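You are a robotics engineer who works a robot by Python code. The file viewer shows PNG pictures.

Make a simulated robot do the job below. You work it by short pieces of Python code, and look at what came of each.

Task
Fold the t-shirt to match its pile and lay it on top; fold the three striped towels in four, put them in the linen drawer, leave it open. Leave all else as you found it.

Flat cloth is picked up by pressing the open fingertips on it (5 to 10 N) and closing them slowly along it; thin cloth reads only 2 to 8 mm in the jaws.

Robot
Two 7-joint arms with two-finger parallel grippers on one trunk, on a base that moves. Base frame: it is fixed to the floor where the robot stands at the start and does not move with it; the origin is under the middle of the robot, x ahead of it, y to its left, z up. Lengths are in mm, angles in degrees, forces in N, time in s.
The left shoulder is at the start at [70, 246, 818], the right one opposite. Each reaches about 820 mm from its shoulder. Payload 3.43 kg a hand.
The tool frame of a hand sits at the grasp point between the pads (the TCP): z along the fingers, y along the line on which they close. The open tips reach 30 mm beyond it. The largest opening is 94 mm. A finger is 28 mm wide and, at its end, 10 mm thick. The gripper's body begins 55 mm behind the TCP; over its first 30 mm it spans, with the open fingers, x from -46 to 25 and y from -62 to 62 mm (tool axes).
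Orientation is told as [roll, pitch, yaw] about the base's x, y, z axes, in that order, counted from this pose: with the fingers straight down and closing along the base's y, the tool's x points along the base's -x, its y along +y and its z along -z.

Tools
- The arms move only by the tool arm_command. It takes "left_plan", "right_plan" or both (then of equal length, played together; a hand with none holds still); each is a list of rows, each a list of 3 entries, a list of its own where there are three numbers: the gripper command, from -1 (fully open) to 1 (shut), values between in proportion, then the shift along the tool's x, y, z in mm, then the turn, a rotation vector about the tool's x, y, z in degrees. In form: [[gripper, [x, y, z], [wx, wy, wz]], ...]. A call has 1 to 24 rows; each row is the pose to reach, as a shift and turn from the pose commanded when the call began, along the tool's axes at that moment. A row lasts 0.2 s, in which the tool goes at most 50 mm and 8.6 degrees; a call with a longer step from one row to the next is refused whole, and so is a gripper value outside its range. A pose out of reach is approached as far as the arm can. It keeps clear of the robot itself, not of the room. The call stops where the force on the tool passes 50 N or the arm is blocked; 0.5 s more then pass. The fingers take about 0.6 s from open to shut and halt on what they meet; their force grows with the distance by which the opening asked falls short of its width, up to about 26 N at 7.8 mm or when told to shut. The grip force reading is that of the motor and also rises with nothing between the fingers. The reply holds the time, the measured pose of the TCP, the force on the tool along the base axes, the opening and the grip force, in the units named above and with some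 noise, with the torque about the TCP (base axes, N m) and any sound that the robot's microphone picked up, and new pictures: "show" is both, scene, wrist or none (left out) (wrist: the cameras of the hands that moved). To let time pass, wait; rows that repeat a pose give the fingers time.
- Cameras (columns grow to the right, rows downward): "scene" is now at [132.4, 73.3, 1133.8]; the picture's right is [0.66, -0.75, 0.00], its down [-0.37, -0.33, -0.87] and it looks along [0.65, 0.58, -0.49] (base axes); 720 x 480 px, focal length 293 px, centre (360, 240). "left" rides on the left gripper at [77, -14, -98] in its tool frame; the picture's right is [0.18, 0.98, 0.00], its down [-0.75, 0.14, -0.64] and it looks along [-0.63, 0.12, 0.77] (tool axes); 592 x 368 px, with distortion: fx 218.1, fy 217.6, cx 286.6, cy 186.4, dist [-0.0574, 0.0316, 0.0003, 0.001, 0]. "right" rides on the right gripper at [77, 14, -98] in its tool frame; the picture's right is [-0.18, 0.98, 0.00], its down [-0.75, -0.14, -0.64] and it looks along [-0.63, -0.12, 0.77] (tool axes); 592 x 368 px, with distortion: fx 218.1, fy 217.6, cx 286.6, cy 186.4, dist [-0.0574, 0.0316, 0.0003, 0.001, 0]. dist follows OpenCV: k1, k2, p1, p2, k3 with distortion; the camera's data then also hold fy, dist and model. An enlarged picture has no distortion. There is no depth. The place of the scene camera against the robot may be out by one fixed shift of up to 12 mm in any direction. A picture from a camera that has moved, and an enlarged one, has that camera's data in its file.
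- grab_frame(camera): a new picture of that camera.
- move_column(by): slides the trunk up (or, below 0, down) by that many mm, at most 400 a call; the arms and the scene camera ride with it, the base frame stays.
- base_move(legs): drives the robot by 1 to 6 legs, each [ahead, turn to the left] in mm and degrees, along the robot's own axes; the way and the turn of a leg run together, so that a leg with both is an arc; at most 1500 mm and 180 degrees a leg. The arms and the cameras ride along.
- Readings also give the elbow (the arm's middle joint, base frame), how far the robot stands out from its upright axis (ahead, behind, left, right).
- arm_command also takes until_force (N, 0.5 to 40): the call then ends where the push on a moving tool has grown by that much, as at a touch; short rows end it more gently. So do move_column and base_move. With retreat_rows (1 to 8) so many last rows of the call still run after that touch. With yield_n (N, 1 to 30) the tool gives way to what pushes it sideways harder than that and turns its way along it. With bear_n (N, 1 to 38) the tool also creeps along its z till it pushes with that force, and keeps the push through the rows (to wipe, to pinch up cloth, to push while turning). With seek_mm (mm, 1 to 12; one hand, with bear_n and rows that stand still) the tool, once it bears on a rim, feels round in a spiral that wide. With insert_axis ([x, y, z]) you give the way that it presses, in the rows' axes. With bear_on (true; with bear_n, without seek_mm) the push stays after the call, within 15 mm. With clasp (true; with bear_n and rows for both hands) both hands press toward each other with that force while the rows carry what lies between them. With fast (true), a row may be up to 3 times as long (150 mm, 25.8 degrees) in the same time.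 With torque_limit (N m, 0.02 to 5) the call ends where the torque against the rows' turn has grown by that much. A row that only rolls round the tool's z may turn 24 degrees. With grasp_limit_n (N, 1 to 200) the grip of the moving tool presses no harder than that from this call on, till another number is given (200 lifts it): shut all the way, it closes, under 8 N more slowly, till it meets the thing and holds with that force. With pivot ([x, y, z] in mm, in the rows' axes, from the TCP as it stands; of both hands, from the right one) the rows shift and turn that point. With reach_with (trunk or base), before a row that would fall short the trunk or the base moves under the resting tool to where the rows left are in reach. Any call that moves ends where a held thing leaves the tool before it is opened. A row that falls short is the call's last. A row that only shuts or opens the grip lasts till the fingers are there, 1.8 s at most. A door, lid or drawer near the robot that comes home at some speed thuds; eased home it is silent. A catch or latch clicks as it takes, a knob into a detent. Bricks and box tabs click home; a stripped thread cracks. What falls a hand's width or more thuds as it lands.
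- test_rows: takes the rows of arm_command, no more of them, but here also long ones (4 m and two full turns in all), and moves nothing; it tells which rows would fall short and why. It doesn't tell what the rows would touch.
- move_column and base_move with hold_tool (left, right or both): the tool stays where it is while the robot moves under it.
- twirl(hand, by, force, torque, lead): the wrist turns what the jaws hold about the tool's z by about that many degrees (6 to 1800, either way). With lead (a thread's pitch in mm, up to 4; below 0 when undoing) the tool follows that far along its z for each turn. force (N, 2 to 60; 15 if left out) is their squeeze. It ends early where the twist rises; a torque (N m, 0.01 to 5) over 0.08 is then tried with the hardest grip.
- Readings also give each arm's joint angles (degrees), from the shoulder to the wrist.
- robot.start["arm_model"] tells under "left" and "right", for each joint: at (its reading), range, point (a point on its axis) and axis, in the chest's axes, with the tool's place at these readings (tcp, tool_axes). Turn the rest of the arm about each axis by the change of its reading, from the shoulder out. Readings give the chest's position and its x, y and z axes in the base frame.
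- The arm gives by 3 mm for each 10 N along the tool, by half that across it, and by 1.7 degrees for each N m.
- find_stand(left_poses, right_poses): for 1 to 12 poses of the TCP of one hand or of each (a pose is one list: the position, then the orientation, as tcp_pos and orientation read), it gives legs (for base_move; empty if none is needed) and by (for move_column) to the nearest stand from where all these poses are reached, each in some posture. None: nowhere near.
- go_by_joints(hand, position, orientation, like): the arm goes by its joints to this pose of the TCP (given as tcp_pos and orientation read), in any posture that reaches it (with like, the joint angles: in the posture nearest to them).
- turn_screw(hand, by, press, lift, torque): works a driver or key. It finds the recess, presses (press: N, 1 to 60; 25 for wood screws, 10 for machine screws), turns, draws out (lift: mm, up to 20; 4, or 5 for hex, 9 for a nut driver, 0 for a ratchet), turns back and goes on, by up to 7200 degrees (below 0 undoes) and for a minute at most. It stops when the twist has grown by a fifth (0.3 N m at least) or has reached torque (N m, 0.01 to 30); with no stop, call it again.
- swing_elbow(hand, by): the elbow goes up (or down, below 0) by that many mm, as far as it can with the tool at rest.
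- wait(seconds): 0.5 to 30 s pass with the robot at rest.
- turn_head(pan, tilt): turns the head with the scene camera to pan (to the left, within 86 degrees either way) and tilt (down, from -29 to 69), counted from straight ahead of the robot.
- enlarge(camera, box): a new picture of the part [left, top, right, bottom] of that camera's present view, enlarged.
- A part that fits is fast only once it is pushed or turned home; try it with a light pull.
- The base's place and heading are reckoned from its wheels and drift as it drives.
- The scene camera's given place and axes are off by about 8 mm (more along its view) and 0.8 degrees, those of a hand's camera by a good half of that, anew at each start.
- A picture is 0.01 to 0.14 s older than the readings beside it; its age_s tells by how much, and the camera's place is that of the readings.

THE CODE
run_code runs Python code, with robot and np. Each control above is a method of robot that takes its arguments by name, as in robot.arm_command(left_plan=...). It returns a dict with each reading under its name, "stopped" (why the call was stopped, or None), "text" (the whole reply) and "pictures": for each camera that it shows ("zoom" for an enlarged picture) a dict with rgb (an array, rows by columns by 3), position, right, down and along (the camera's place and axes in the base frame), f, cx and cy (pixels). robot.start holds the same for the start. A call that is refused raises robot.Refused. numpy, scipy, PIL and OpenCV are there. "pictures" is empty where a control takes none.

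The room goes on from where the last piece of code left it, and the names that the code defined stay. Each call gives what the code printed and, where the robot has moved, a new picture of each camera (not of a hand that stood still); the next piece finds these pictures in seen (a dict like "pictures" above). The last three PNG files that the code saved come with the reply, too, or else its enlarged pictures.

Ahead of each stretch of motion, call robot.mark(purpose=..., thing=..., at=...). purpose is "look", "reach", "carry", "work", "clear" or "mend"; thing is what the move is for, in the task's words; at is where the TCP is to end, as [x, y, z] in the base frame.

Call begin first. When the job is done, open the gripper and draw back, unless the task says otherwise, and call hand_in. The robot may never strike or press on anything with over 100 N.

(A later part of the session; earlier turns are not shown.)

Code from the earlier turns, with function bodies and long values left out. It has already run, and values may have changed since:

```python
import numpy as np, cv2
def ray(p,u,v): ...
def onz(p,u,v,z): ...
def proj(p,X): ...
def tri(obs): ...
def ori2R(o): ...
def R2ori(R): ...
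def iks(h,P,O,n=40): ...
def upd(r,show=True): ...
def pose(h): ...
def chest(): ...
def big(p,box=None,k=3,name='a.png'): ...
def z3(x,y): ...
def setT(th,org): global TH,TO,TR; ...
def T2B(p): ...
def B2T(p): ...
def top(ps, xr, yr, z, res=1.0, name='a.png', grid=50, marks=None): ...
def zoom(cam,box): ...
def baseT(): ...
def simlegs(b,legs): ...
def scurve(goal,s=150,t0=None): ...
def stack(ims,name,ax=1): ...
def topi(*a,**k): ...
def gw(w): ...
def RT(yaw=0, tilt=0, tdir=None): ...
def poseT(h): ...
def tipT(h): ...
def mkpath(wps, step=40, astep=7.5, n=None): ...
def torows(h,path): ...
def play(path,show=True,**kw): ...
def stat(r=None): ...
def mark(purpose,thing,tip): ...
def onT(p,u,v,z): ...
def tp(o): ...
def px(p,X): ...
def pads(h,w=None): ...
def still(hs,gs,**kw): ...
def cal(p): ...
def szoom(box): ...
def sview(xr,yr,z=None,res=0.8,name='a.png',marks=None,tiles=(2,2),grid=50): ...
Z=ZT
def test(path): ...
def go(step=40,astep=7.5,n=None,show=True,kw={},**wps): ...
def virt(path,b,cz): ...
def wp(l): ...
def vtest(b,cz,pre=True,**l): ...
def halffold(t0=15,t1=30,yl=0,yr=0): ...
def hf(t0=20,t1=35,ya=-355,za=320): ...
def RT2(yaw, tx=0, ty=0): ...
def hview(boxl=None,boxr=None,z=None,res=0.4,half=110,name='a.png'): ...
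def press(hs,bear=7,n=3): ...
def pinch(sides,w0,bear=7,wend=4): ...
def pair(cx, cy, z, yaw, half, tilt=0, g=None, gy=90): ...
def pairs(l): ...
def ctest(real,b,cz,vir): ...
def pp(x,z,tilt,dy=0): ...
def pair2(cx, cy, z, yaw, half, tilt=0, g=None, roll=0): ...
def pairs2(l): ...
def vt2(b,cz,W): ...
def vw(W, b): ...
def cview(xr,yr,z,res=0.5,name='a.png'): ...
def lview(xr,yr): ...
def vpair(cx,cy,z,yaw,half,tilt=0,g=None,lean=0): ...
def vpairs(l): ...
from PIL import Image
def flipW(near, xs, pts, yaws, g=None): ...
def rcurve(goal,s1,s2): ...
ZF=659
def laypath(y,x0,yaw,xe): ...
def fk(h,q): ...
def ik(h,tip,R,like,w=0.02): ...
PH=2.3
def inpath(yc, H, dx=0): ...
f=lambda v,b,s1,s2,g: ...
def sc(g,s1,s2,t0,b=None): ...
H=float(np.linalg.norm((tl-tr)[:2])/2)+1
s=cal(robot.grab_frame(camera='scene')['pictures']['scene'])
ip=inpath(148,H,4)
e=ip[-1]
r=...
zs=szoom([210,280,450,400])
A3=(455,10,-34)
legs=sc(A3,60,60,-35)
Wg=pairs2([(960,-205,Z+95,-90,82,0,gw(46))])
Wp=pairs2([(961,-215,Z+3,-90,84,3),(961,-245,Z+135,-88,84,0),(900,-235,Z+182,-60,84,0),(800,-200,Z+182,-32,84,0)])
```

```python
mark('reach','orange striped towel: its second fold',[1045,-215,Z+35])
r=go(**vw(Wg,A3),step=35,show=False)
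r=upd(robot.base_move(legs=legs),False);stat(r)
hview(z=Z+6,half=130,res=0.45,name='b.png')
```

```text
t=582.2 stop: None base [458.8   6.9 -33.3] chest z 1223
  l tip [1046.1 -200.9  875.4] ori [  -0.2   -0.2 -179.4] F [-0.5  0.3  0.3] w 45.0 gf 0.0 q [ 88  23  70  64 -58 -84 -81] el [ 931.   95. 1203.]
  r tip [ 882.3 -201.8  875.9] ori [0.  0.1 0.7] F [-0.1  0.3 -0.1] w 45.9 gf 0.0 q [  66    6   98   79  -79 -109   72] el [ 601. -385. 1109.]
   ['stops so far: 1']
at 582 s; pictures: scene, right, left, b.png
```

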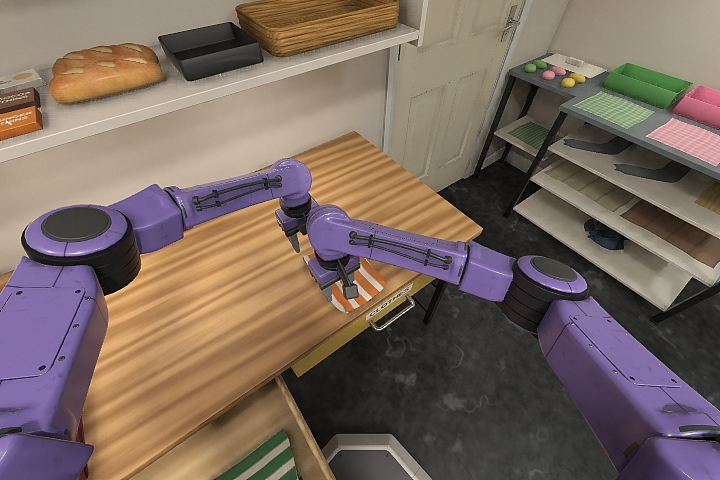

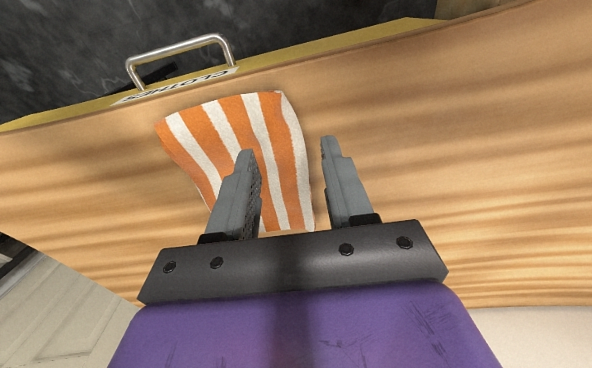

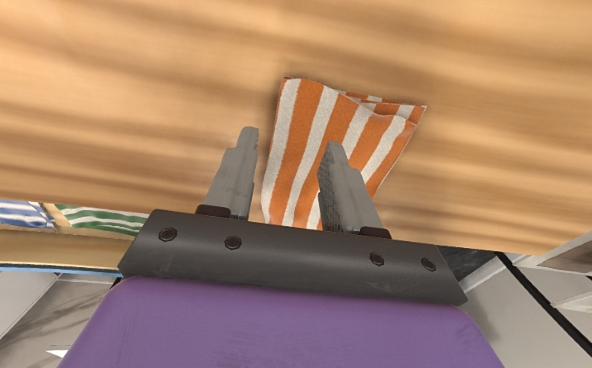

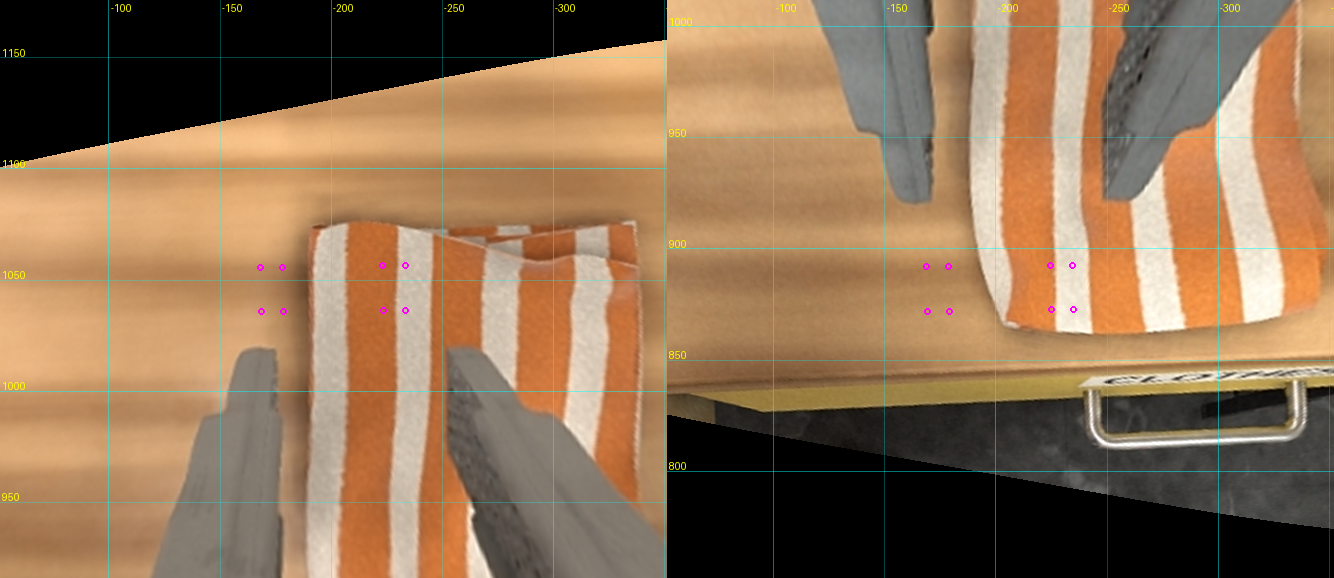

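```python
RL=RT(-180,3,-90);RR=RT(7,3,-83)
r=go(left=[((1052,-206,Z+45),RL,gw(44)),((1052,-207,Z+24),RL,gw(44))],right=[((895,-206,Z+45),RR,gw(42)),((896,-207,Z+24),RR,gw(42))],step=28)
hview(z=Z+4,half=70,res=0.27)
```

```text
t=583.3 stop: None base [458.9   6.8 -33.3] chest z 1223
  l tip [1052.  -206.8  805.2] ori [  3.    0.1 180. ] F [-0.6 -0.7  0.9] w 45.0 gf 0.0 q [ 80  19  70  56 -63 -74 -90] el [ 921.   81. 1163.]
  r tip [ 895.7 -207.1  804.9] ori [-2.9 -0.1  7.1] F [-0.3  0.4  0.8] w 41.9 gf 0.1 q [  61    1   95   68  -90 -101   58] el [ 605. -356. 1083.]
   ["left joints allow a turn about the tool's z of: [80.0, -300.0]", "right joints allow a turn about the tool's z of: [110.0, -230.0]", 'stops so far: 1']
at 583 s; pictures: scene, right, left, a.png
```

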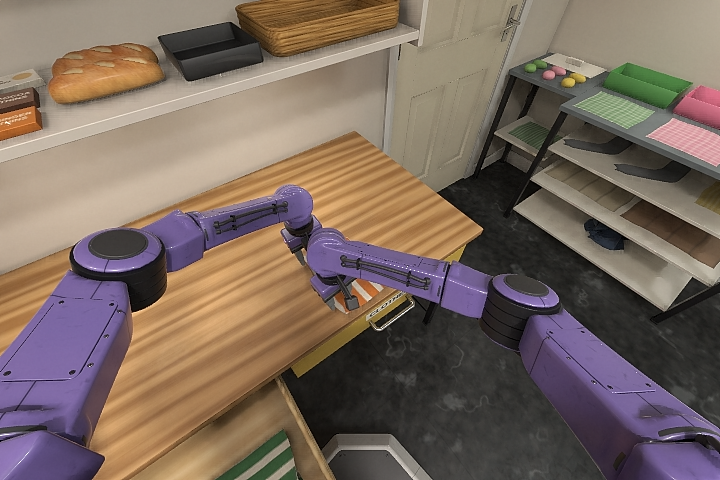

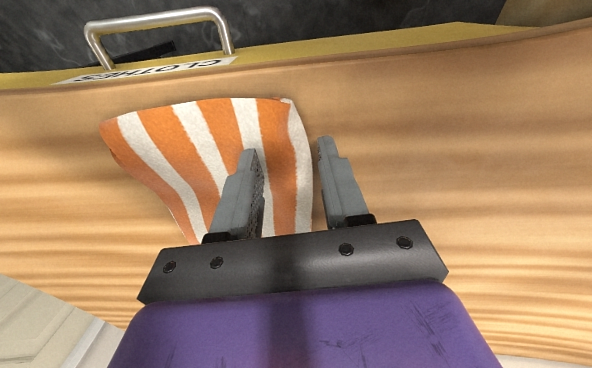

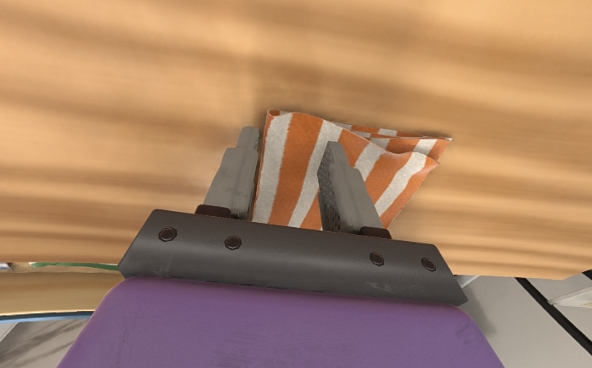

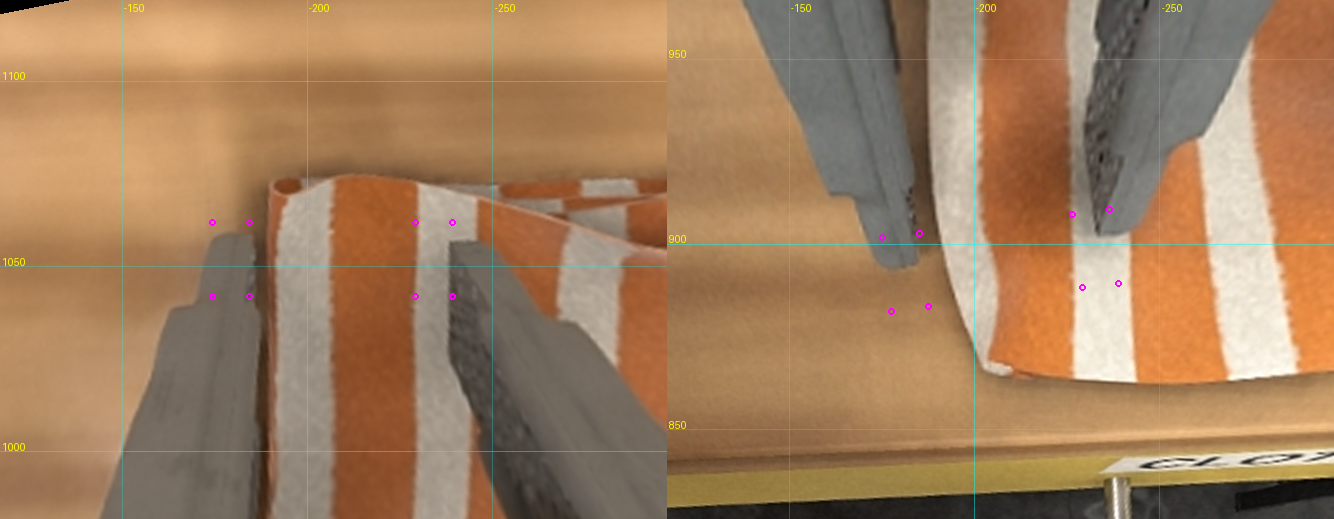

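```python
r=go(left=[((1051,-207,Z+5),RL,gw(44))],right=[((896,-207,Z+5),RR,gw(42))],step=14,show=False)
r=press(['left','right'])
r=pinch(dict(left=1,right=-1),43,wend=12)
za=zoom('left',[200,70,400,200]);zb=zoom('right',[190,70,390,200])
stack([za['rgb'],zb['rgb']],'a.png')
```

```text
t=586.8 stop: None base [458.9   6.8 -33.3] chest z 1223
  l tip [1050.2 -221.8  783.7] ori [   3.3    0.1 -179.8] F [-1.6  2.3  6.7] w 4.7 gf 7.0 q [ 76  14  70  46 -62 -72 -94] el [ 906.   57. 1146.]
  r tip [ 898.2 -220.   784.1] ori [-3.2 -0.4  7.1] F [1.  1.8 6.6] w 8.1 gf 21.8 q [ 60   1  93  64 -92 -96  54] el [ 603. -354. 1080.]
   ["left joints allow a turn about the tool's z of: [80.0, -280.0]", "right joints allow a turn about the tool's z of: [120.0, -220.0]", 'stops so far: 1']
at 587 s; pictures: scene, right, left, a.png
```

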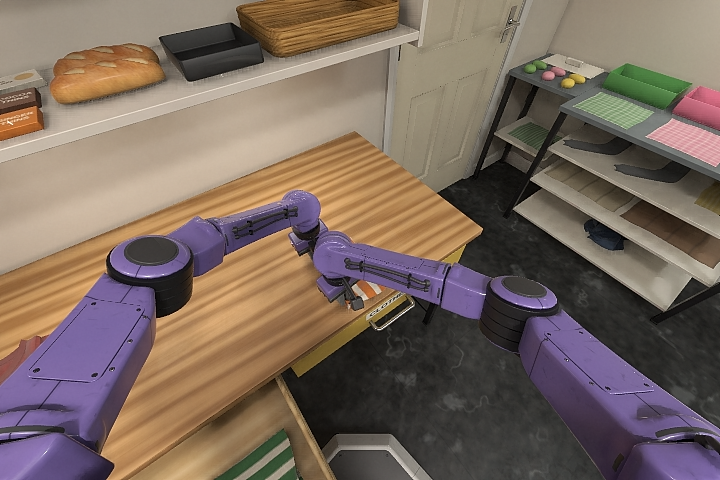

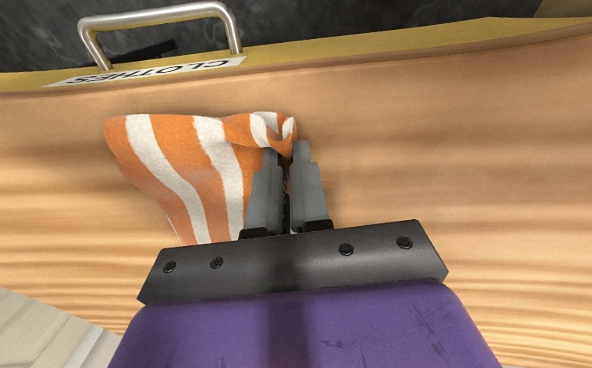

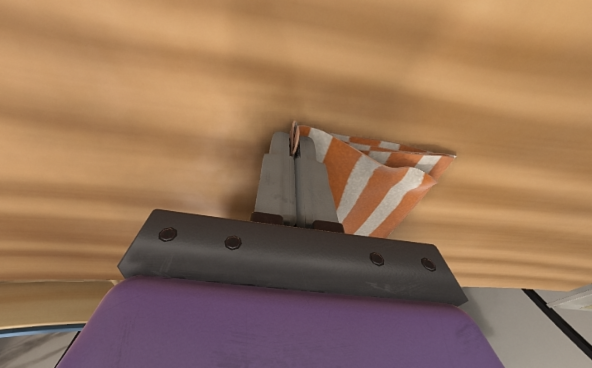

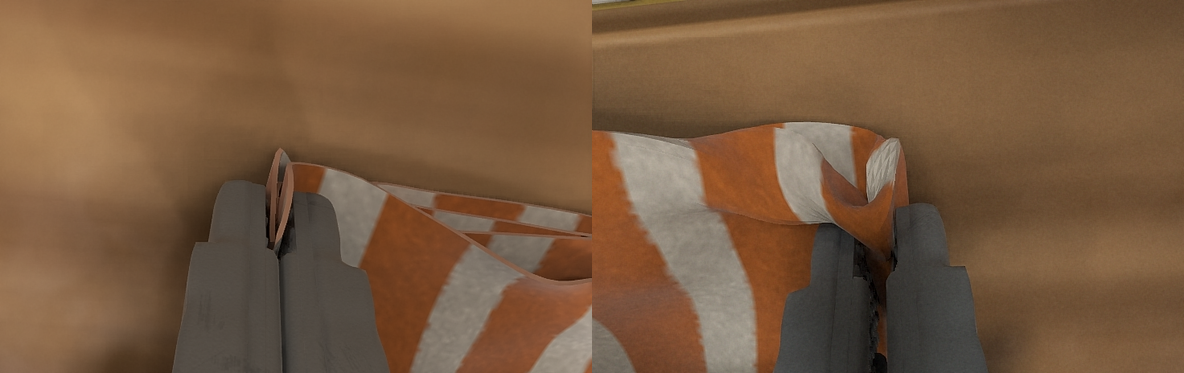

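```python
tl,tr=tipT('left'),tipT('right');H=float(np.linalg.norm((tl-tr)[:2])/2)+1.5;c=(tl+tr)/2;print(H,c)
lift=pairs2([(c[0],c[1]-6,Z+40,-90,H,1),(c[0]-5,c[1]-25,Z+138,-86,H,0),(900,-235,Z+185,-58,H,0),(800,-205,Z+185,-32,H,0)])
mark('carry','orange striped towel: into the linen drawer',[715,230,ZF+40])
r=go(**lift,step=26,astep=6.5)
zs=szoom([260,240,460,380]);Image.fromarray(zs['rgb']).save('a.png')
za=zoom('left',[200,30,400,180]);zb=zoom('right',[190,30,390,180])
stack([za['rgb'],zb['rgb']],'b.png')
```

```text
77.49540205321786 [ 974.2 -220.9  783.9]
t=590.4 stop: None base [458.9   6.8 -33.3] chest z 1222
  l tip [ 842.1 -140.7  963.6] ori [   0.     0.2 -122.1] F [-0.5 -0.3  0.2] w 4.7 gf 5.9 q [117  31  56 119 -56 -75  10] el [ 922.  152. 1327.]
  r tip [ 760.  -273.3  963.9] ori [ 0.3 -0.1 58. ] F [ 0.2  0.3 -0.2] w 6.2 gf 17.1 q [  68   34  106  116  -62 -125   30] el [ 503. -482. 1133.]
   ["left joints allow a turn about the tool's z of: [200.0, -230.0]", "right joints allow a turn about the tool's z of: [220.0, -220.0]", 'stops so far: 1']
at 591 s; pictures: scene, right, left, a.png, b.png
```

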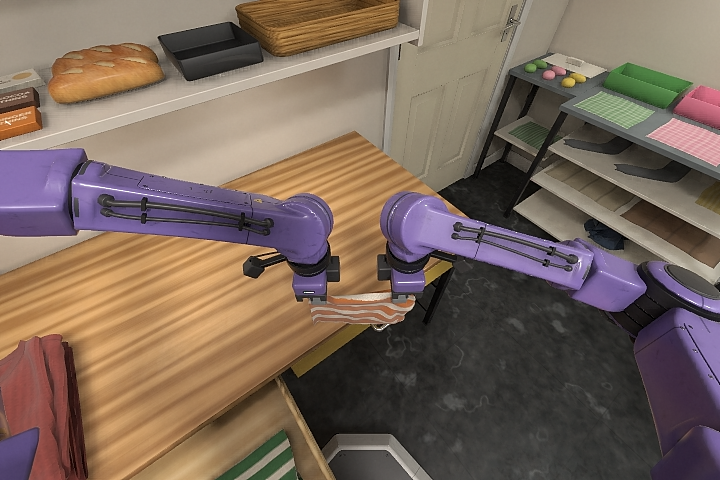

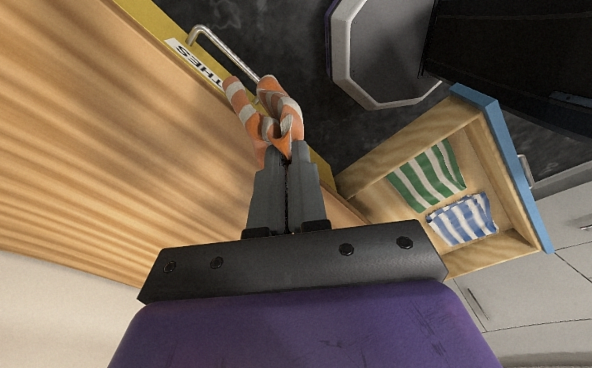

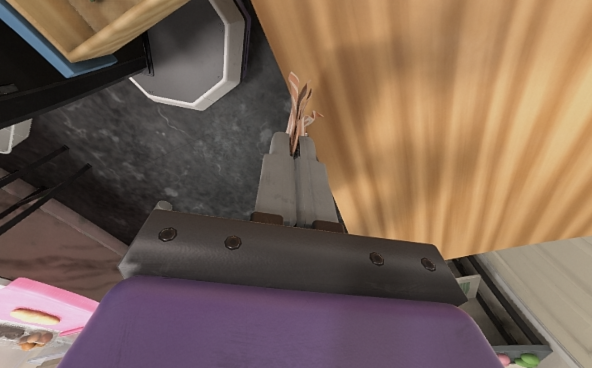

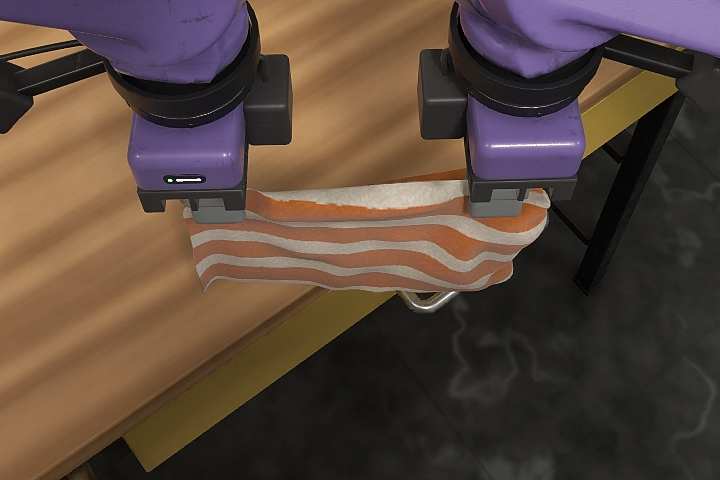

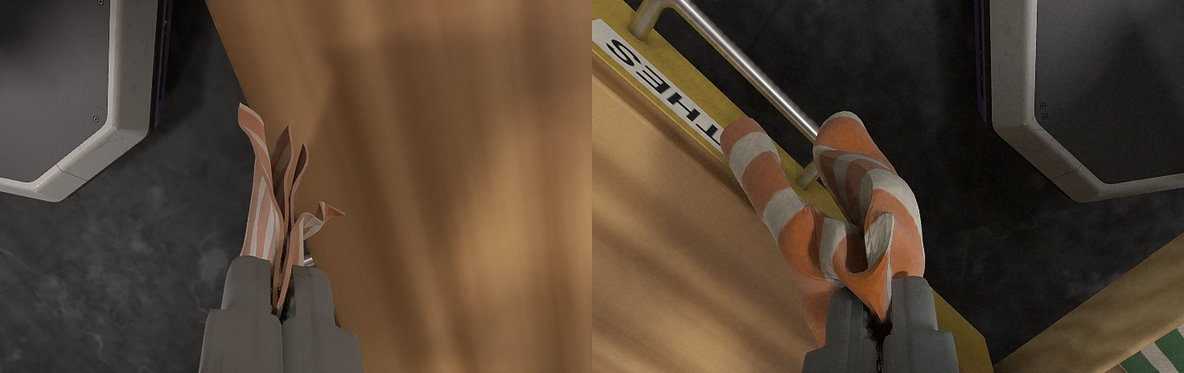

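```python
B1=(215,195,-4);legs=sc(B1,-60,-70,-5);print(legs)
def inpath2(yc,H,dx=0):
    L=[(478,870,0),(482,830,0),(532,815,0),(598,797,-3),(652,768,-6),(688,732,-9),(704+dx,ZF+42,-12)]
    return [(x-(yc-297)*np.tan(np.radians(PH)),yc+(x-620)*np.tan(np.radians(PH)),z,PH,H,t) for x,z,t in L]
r=upd(robot.base_move(legs=legs),False);stat(r)
s=cal(robot.grab_frame(camera='scene')['pictures']['scene'])
top([s],(440,860),(-80,660),745,0.7,'a.png')
pr=robot.grab_frame(camera='right')['pictures']['right'];pl=robot.grab_frame(camera='left')['pictures']['left']
stack([topi([pl],(520,800),(0,330),ZF+10,0.6),topi([pr],(520,800),(0,330),ZF+10,0.6)],'b.png')
```

```text
[[-60, -9.528433139407495], [-182.28760585994908, 0], [-70, 38.828433139407494]]
t=598.4 stop: None base [214.3 194.8  -3.1] chest z 1222
  l tip [623.2 262.1 964. ] ori [ -0.2   0.  -92.1] F [-0.8 -1.1  0.3] w 4.7 gf 6.0 q [117  31  56 118 -56 -75   9] el [ 545.  555. 1327.]
  r tip [618.4 105.8 964. ] ori [ 0.5  0.1 88.1] F [-0.2  0.8  0.2] w 3.7 gf 10.4 q [  68   34  105  115  -61 -125   30] el [ 502. -205. 1134.]
   ['stops so far: 1']
at 600 s; pictures: scene, right, left, a.png, b.png
```

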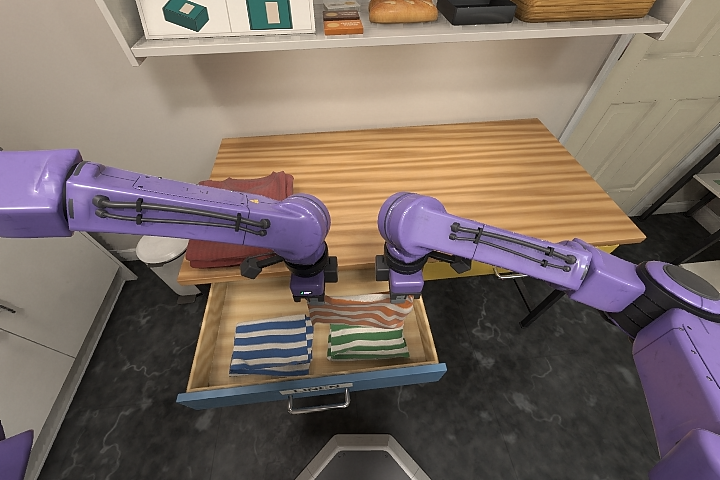

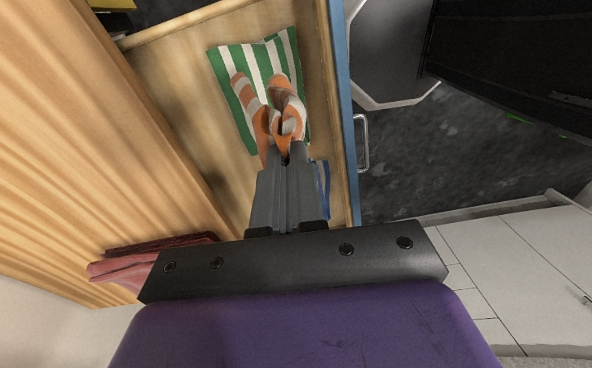

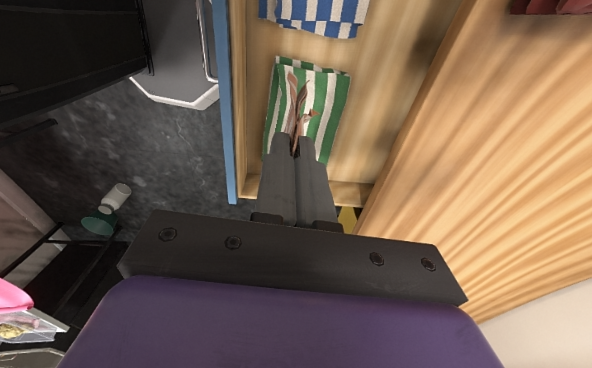

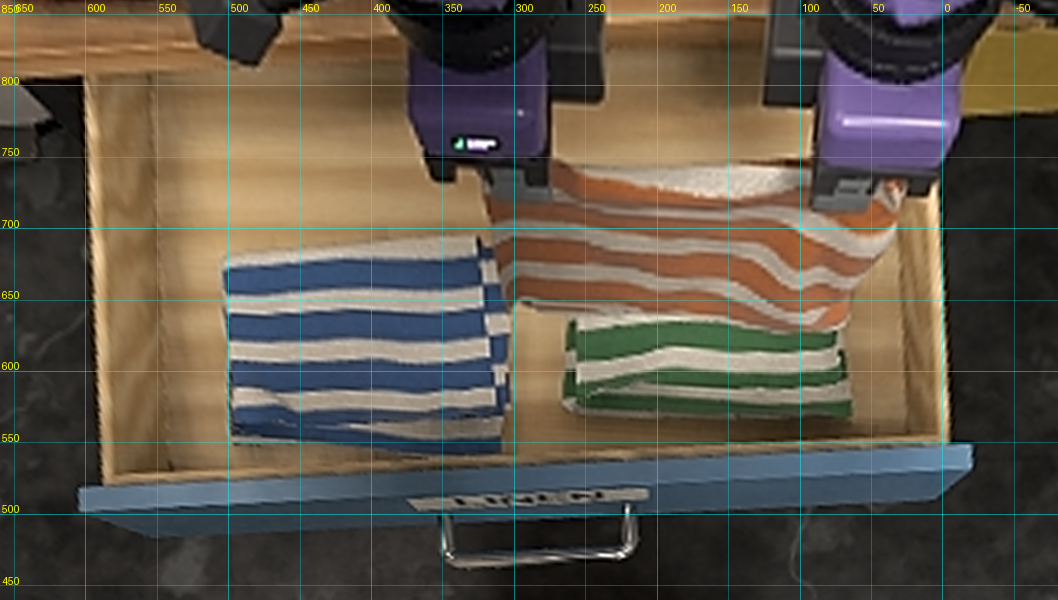

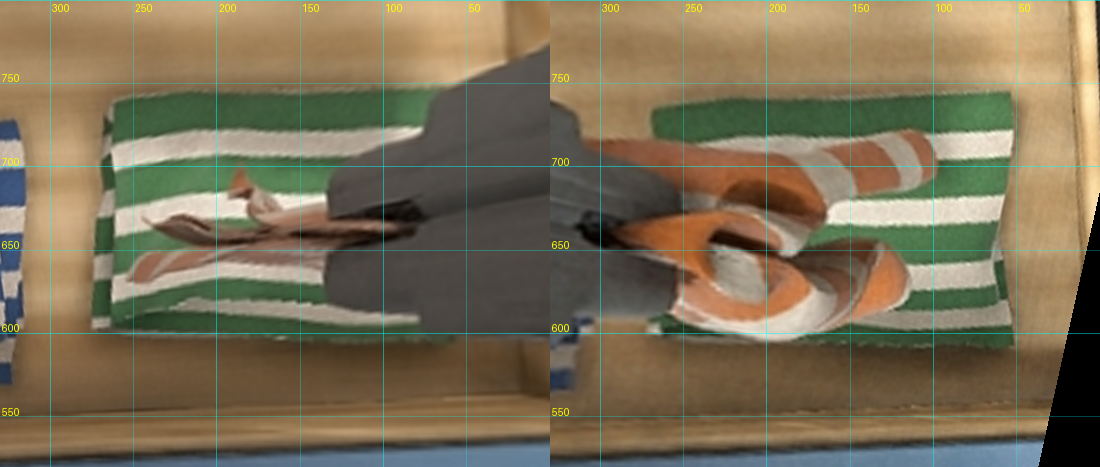

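```python
ip=inpath2(163,H,4);e=ip[-1]
r=go(**pairs2([(520,170,925,0,H,0)]+ip),step=22)
zs=szoom([290,260,450,385]);Image.fromarray(zs['rgb']).save('a.png')
za=zoom('left',[120,20,380,200]);zb=zoom('right',[220,30,480,210])
stack([za['rgb'],zb['rgb']],'b.png')
```

```text
t=605.5 stop: None base [214.3 194.8  -3.1] chest z 1222
  l tip [710.3 243.4 700.9] ori [-12.    0.2 -87.8] F [-1.3  0.2  0.5] w 4.7 gf 6.0 q [ 73   7  56  54 -52 -69 -23] el [ 573.  436. 1122.]
  r tip [716.2  89.3 700.8] ori [11.9 -0.2 92.3] F [-0.   0.8 -0.3] w 3.7 gf 10.4 q [ 51   8 105  47 -89 -96 -28] el [ 500.  -76. 1045.]
   ["left joints allow a turn about the tool's z of: [150.0, -230.0]", "right joints allow a turn about the tool's z of: [200.0, -140.0]", 'stops so far: 1']
at 606 s; pictures: scene, right, left, a.png, b.png
```

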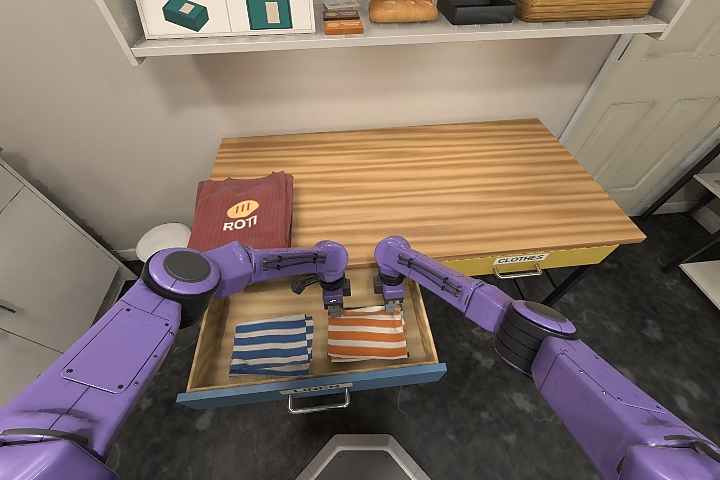

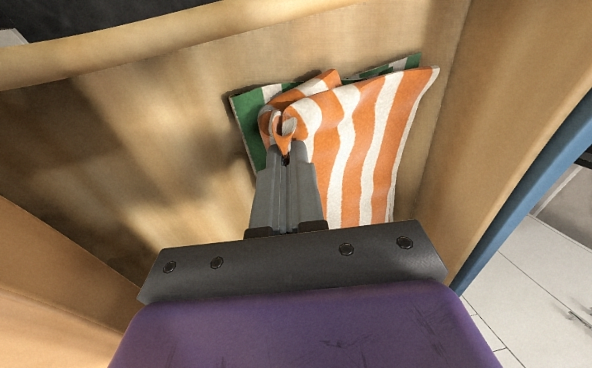

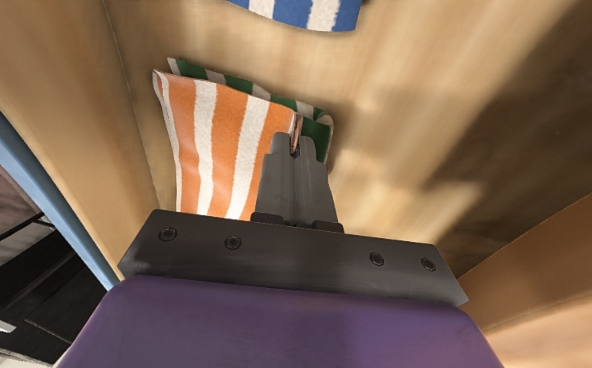

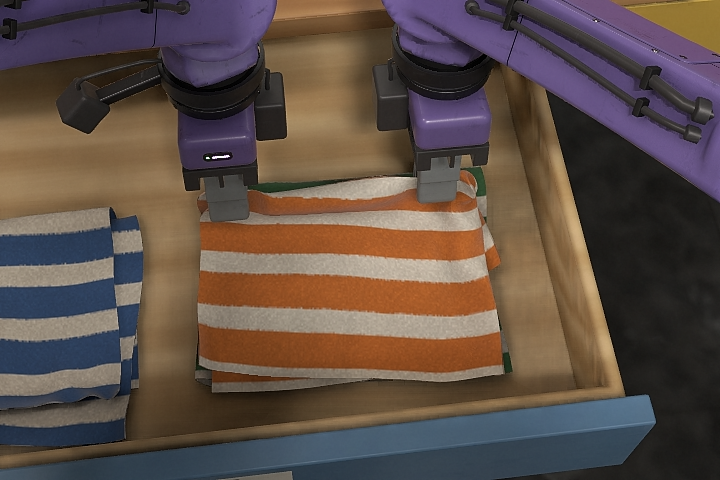

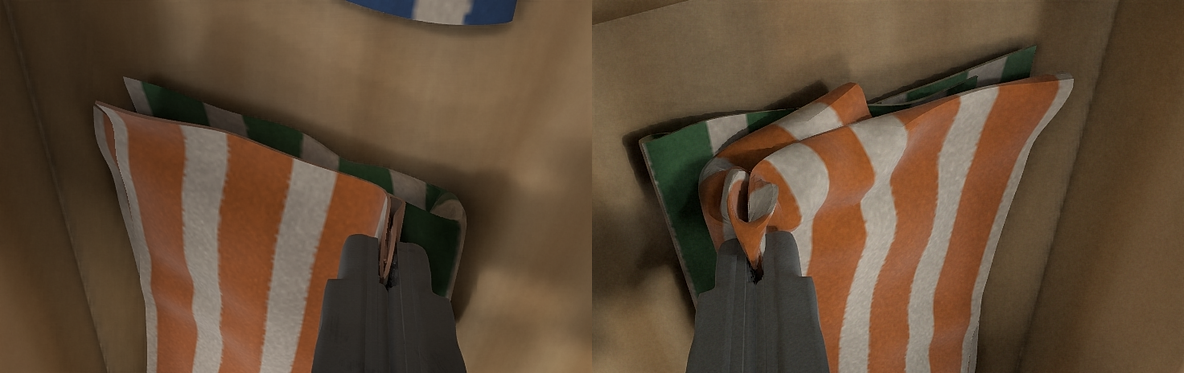

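```python
zb=zoom('right',[245,50,385,140]);Image.fromarray(zb['rgb']).resize((1184,746),Image.LANCZOS).save('a.png')
zs=szoom([375,295,425,370]);Image.fromarray(zs['rgb']).save('b.png')
print(onT(seen['right'],335,70,ZF+18),onT(seen['right'],439,67,ZF+22),onT(seen['right'],421,53,ZF+10))
```

```text
[671.8  48.6 677. ] [594.9  59.4 681. ] [602.3  50.7 669. ]
at 610 s; pictures: a.png, b.png
```

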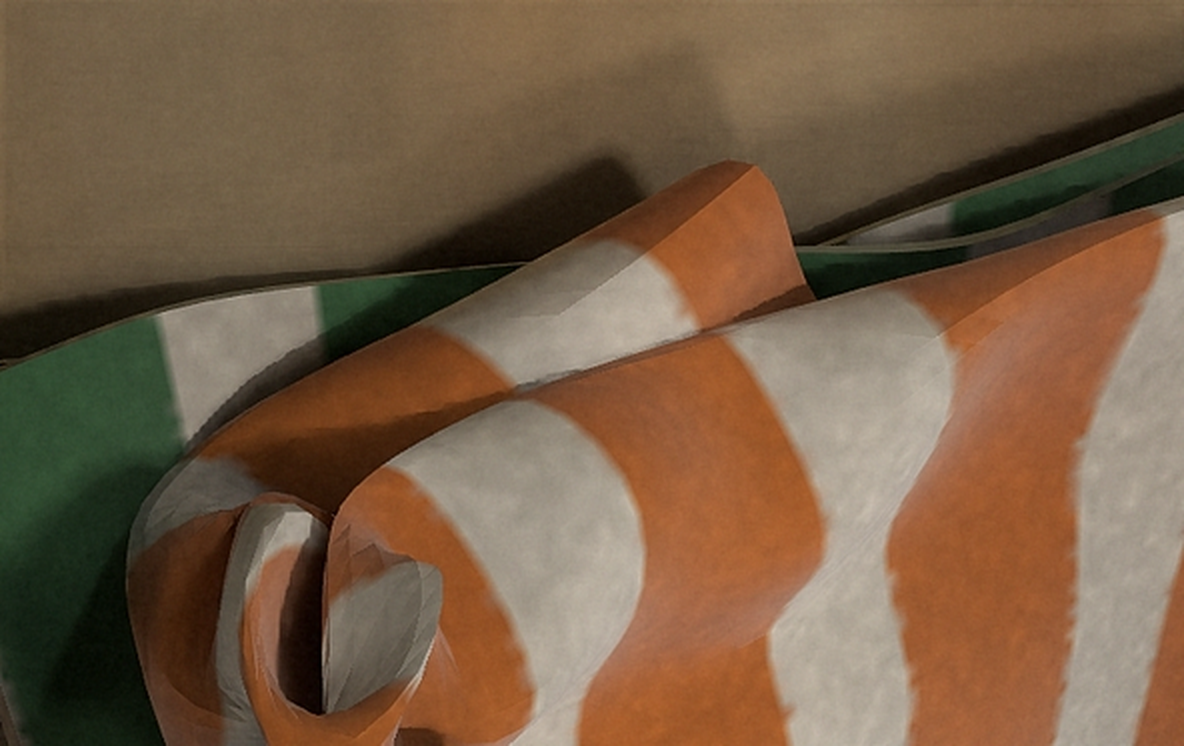

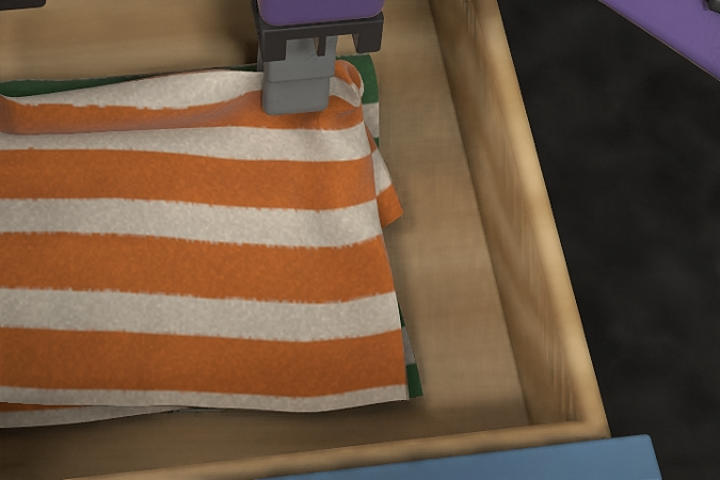

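```python
mark('mend','orange striped towel: back on the table to match its corner',[990,230,Z+20])
r=go(**pairs2([(700,166,760,PH,H,-6),(700,166,Z+58,0,H,0)]),step=24,show=False)
za=zoom('left',[200,30,400,180]);zb=zoom('right',[190,30,390,180])
stack([za['rgb'],zb['rgb']],'b.png')
r=upd(robot.base_move(legs=[[245,0]]),False);stat(r)
c=(tipT('left')+tipT('right'))/2
r=go(**pairs2([(c[0]+25,c[1]-2,Z+36,0,H,-8),(c[0]+52,c[1]-3,Z+20,0,H,-12)]),step=20)
za=zoom('left',[120,20,380,200]);zb=zoom('right',[220,30,480,210])
stack([za['rgb'],zb['rgb']],'a.png')
```

```text
t=613.8 stop: None base [457.  184.8  -2.7] chest z 1222
  l tip [940.6 234.9 840.2] ori [  0.2   0.  -89.2] F [-0.8 -1.   0. ] w 4.7 gf 6.1 q [ 99  19  52  93 -64 -64  -1] el [ 824.  487. 1247.]
  r tip [942.4  79.6 839.9] ori [-0.   0.2 90.6] F [-0.5  0.5  0.2] w 3.7 gf 10.3 q [  56   28  105   91  -85 -108    1] el [ 739. -184. 1079.]
   ['stops so far: 1']
t=615.8 stop: None base [457.2 184.7  -2.7] chest z 1223
  l tip [995.3 232.2 799.4] ori [-12.1   0.  -90.1] F [-1.5 -0.5  0.4] w 4.7 gf 6.4 q [ 84   9  58  57 -43 -80 -23] el [ 827.  433. 1179.]
  r tip [995.8  76.9 799.6] ori [12.1 -0.2 90.1] F [ 0.1  1.1 -0.1] w 3.4 gf 26.1 q [  59   11  108   54  -78 -110  -17] el [ 768. -105. 1083.]
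   ["left joints allow a turn about the tool's z of: [160.0, -230.0]", "right joints allow a turn about the tool's z of: [190.0, -150.0]", 'stops so far: 1']
at 616 s; pictures: scene, right, left, b.png, a.png
```

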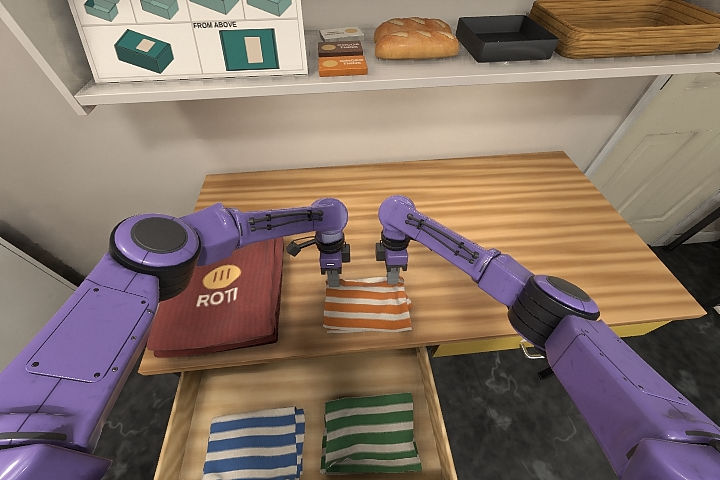

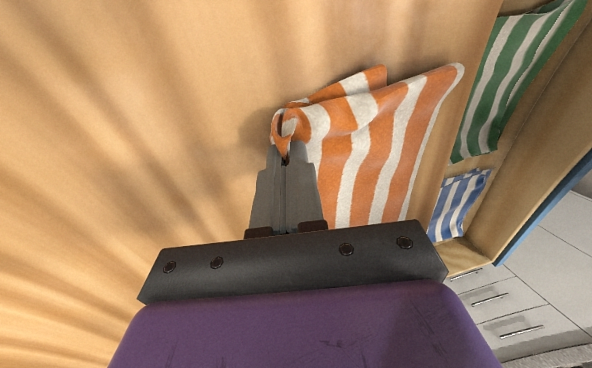

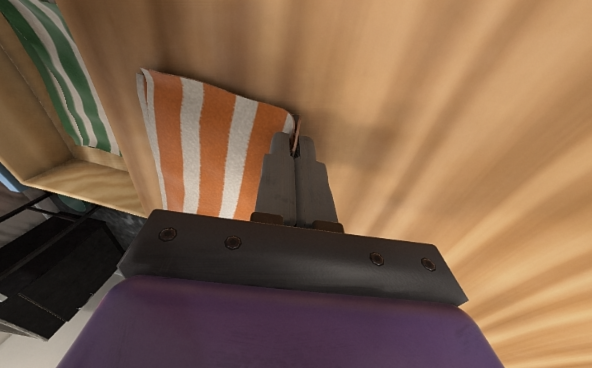

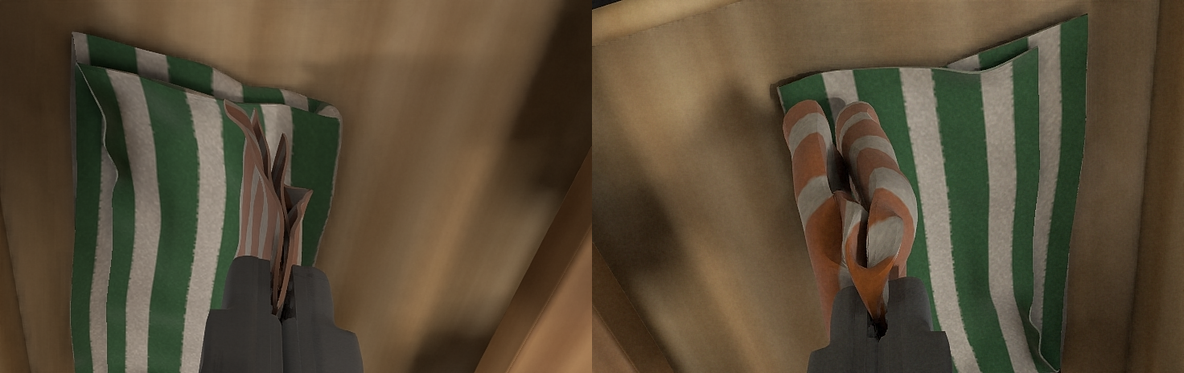

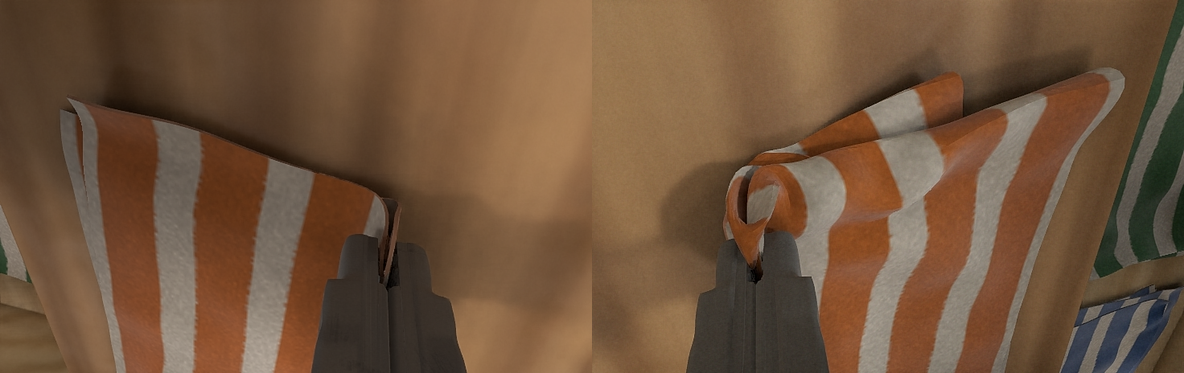

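```python
pl=robot.grab_frame(camera='left')['pictures']['left'];pr=robot.grab_frame(camera='right')['pictures']['right']
za=zoom('left',[125,55,315,175]);zb=zoom('right',[260,45,480,180])
stack([topi([za],(840,1030),(190,300),Z+4,0.25),topi([zb],(840,1030),(10,120),Z+4,0.25)],'a.png')
zc=zoom('left',[125,55,225,120]);Image.fromarray(zc['rgb']).save('b.png')
zs=szoom([315,265,425,340]);Image.fromarray(zs['rgb']).save('c.png')
```

```text
at 616 s; pictures: a.png, b.png, c.png
```

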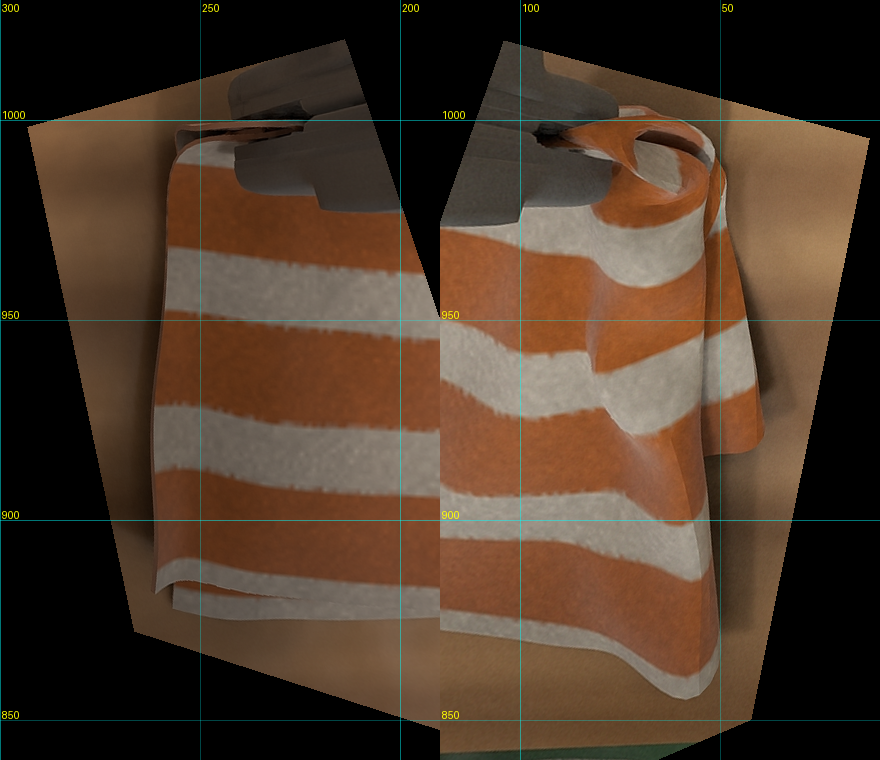

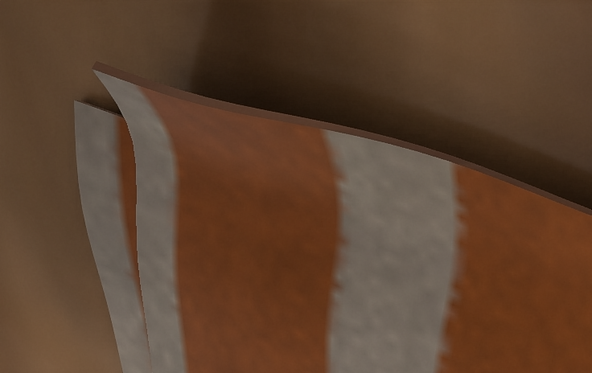

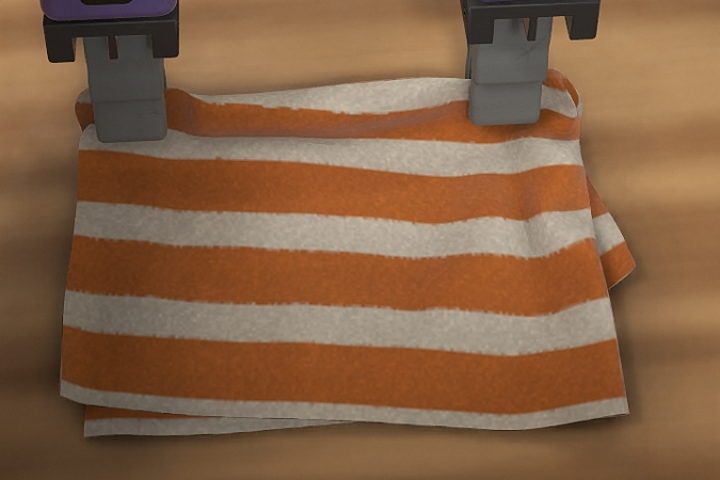

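```python
mark('mend','orange striped towel: let go of the bunched end',[990,75,Z+70])
still(['right'],[gw(30)])
t=tipT('right')
r=go(right=[((t[0]+14,t[1],Z+24),RT(90,-9,0),gw(30)),((t[0]+26,t[1],Z+42),RT(90,-4,0),gw(30)),((t[0],t[1]-5,Z+70),RT(90,0,0),gw(34))],step=20)
zb=zoom('right',[200,20,460,200]);Image.fromarray(zb['rgb']).resize((1184,746),Image.LANCZOS).save('b.png')
stack([topi([zb],(840,1060),(0,170),Z+6,0.3)],'a.png')
zs=szoom([315,265,425,340]);Image.fromarray(zs['rgb']).save('c.png')
```

```text
t=617.7 stop: None base [457.2 184.8  -2.7] chest z 1223
  l tip [995.3 232.3 799.6] ori [-12.    0.1 -90.1] F [-1.1 -0.6  1.3] w 4.7 gf 6.3 q [ 84   9  58  57 -43 -80 -23] el [ 827.  433. 1179.]
  r tip [994.9  72.1 851.6] ori [ 0.   0.3 90.1] F [ 0.1 -0.3 -0.3] w 32.5 gf 0.0 q [  60   23  107   79  -83 -108   -6] el [ 756. -164. 1093.]
   ["right joints allow a turn about the tool's z of: [180.0, -160.0]", 'stops so far: 1']
at 618 s; pictures: scene, right, b.png, a.png, c.png
```

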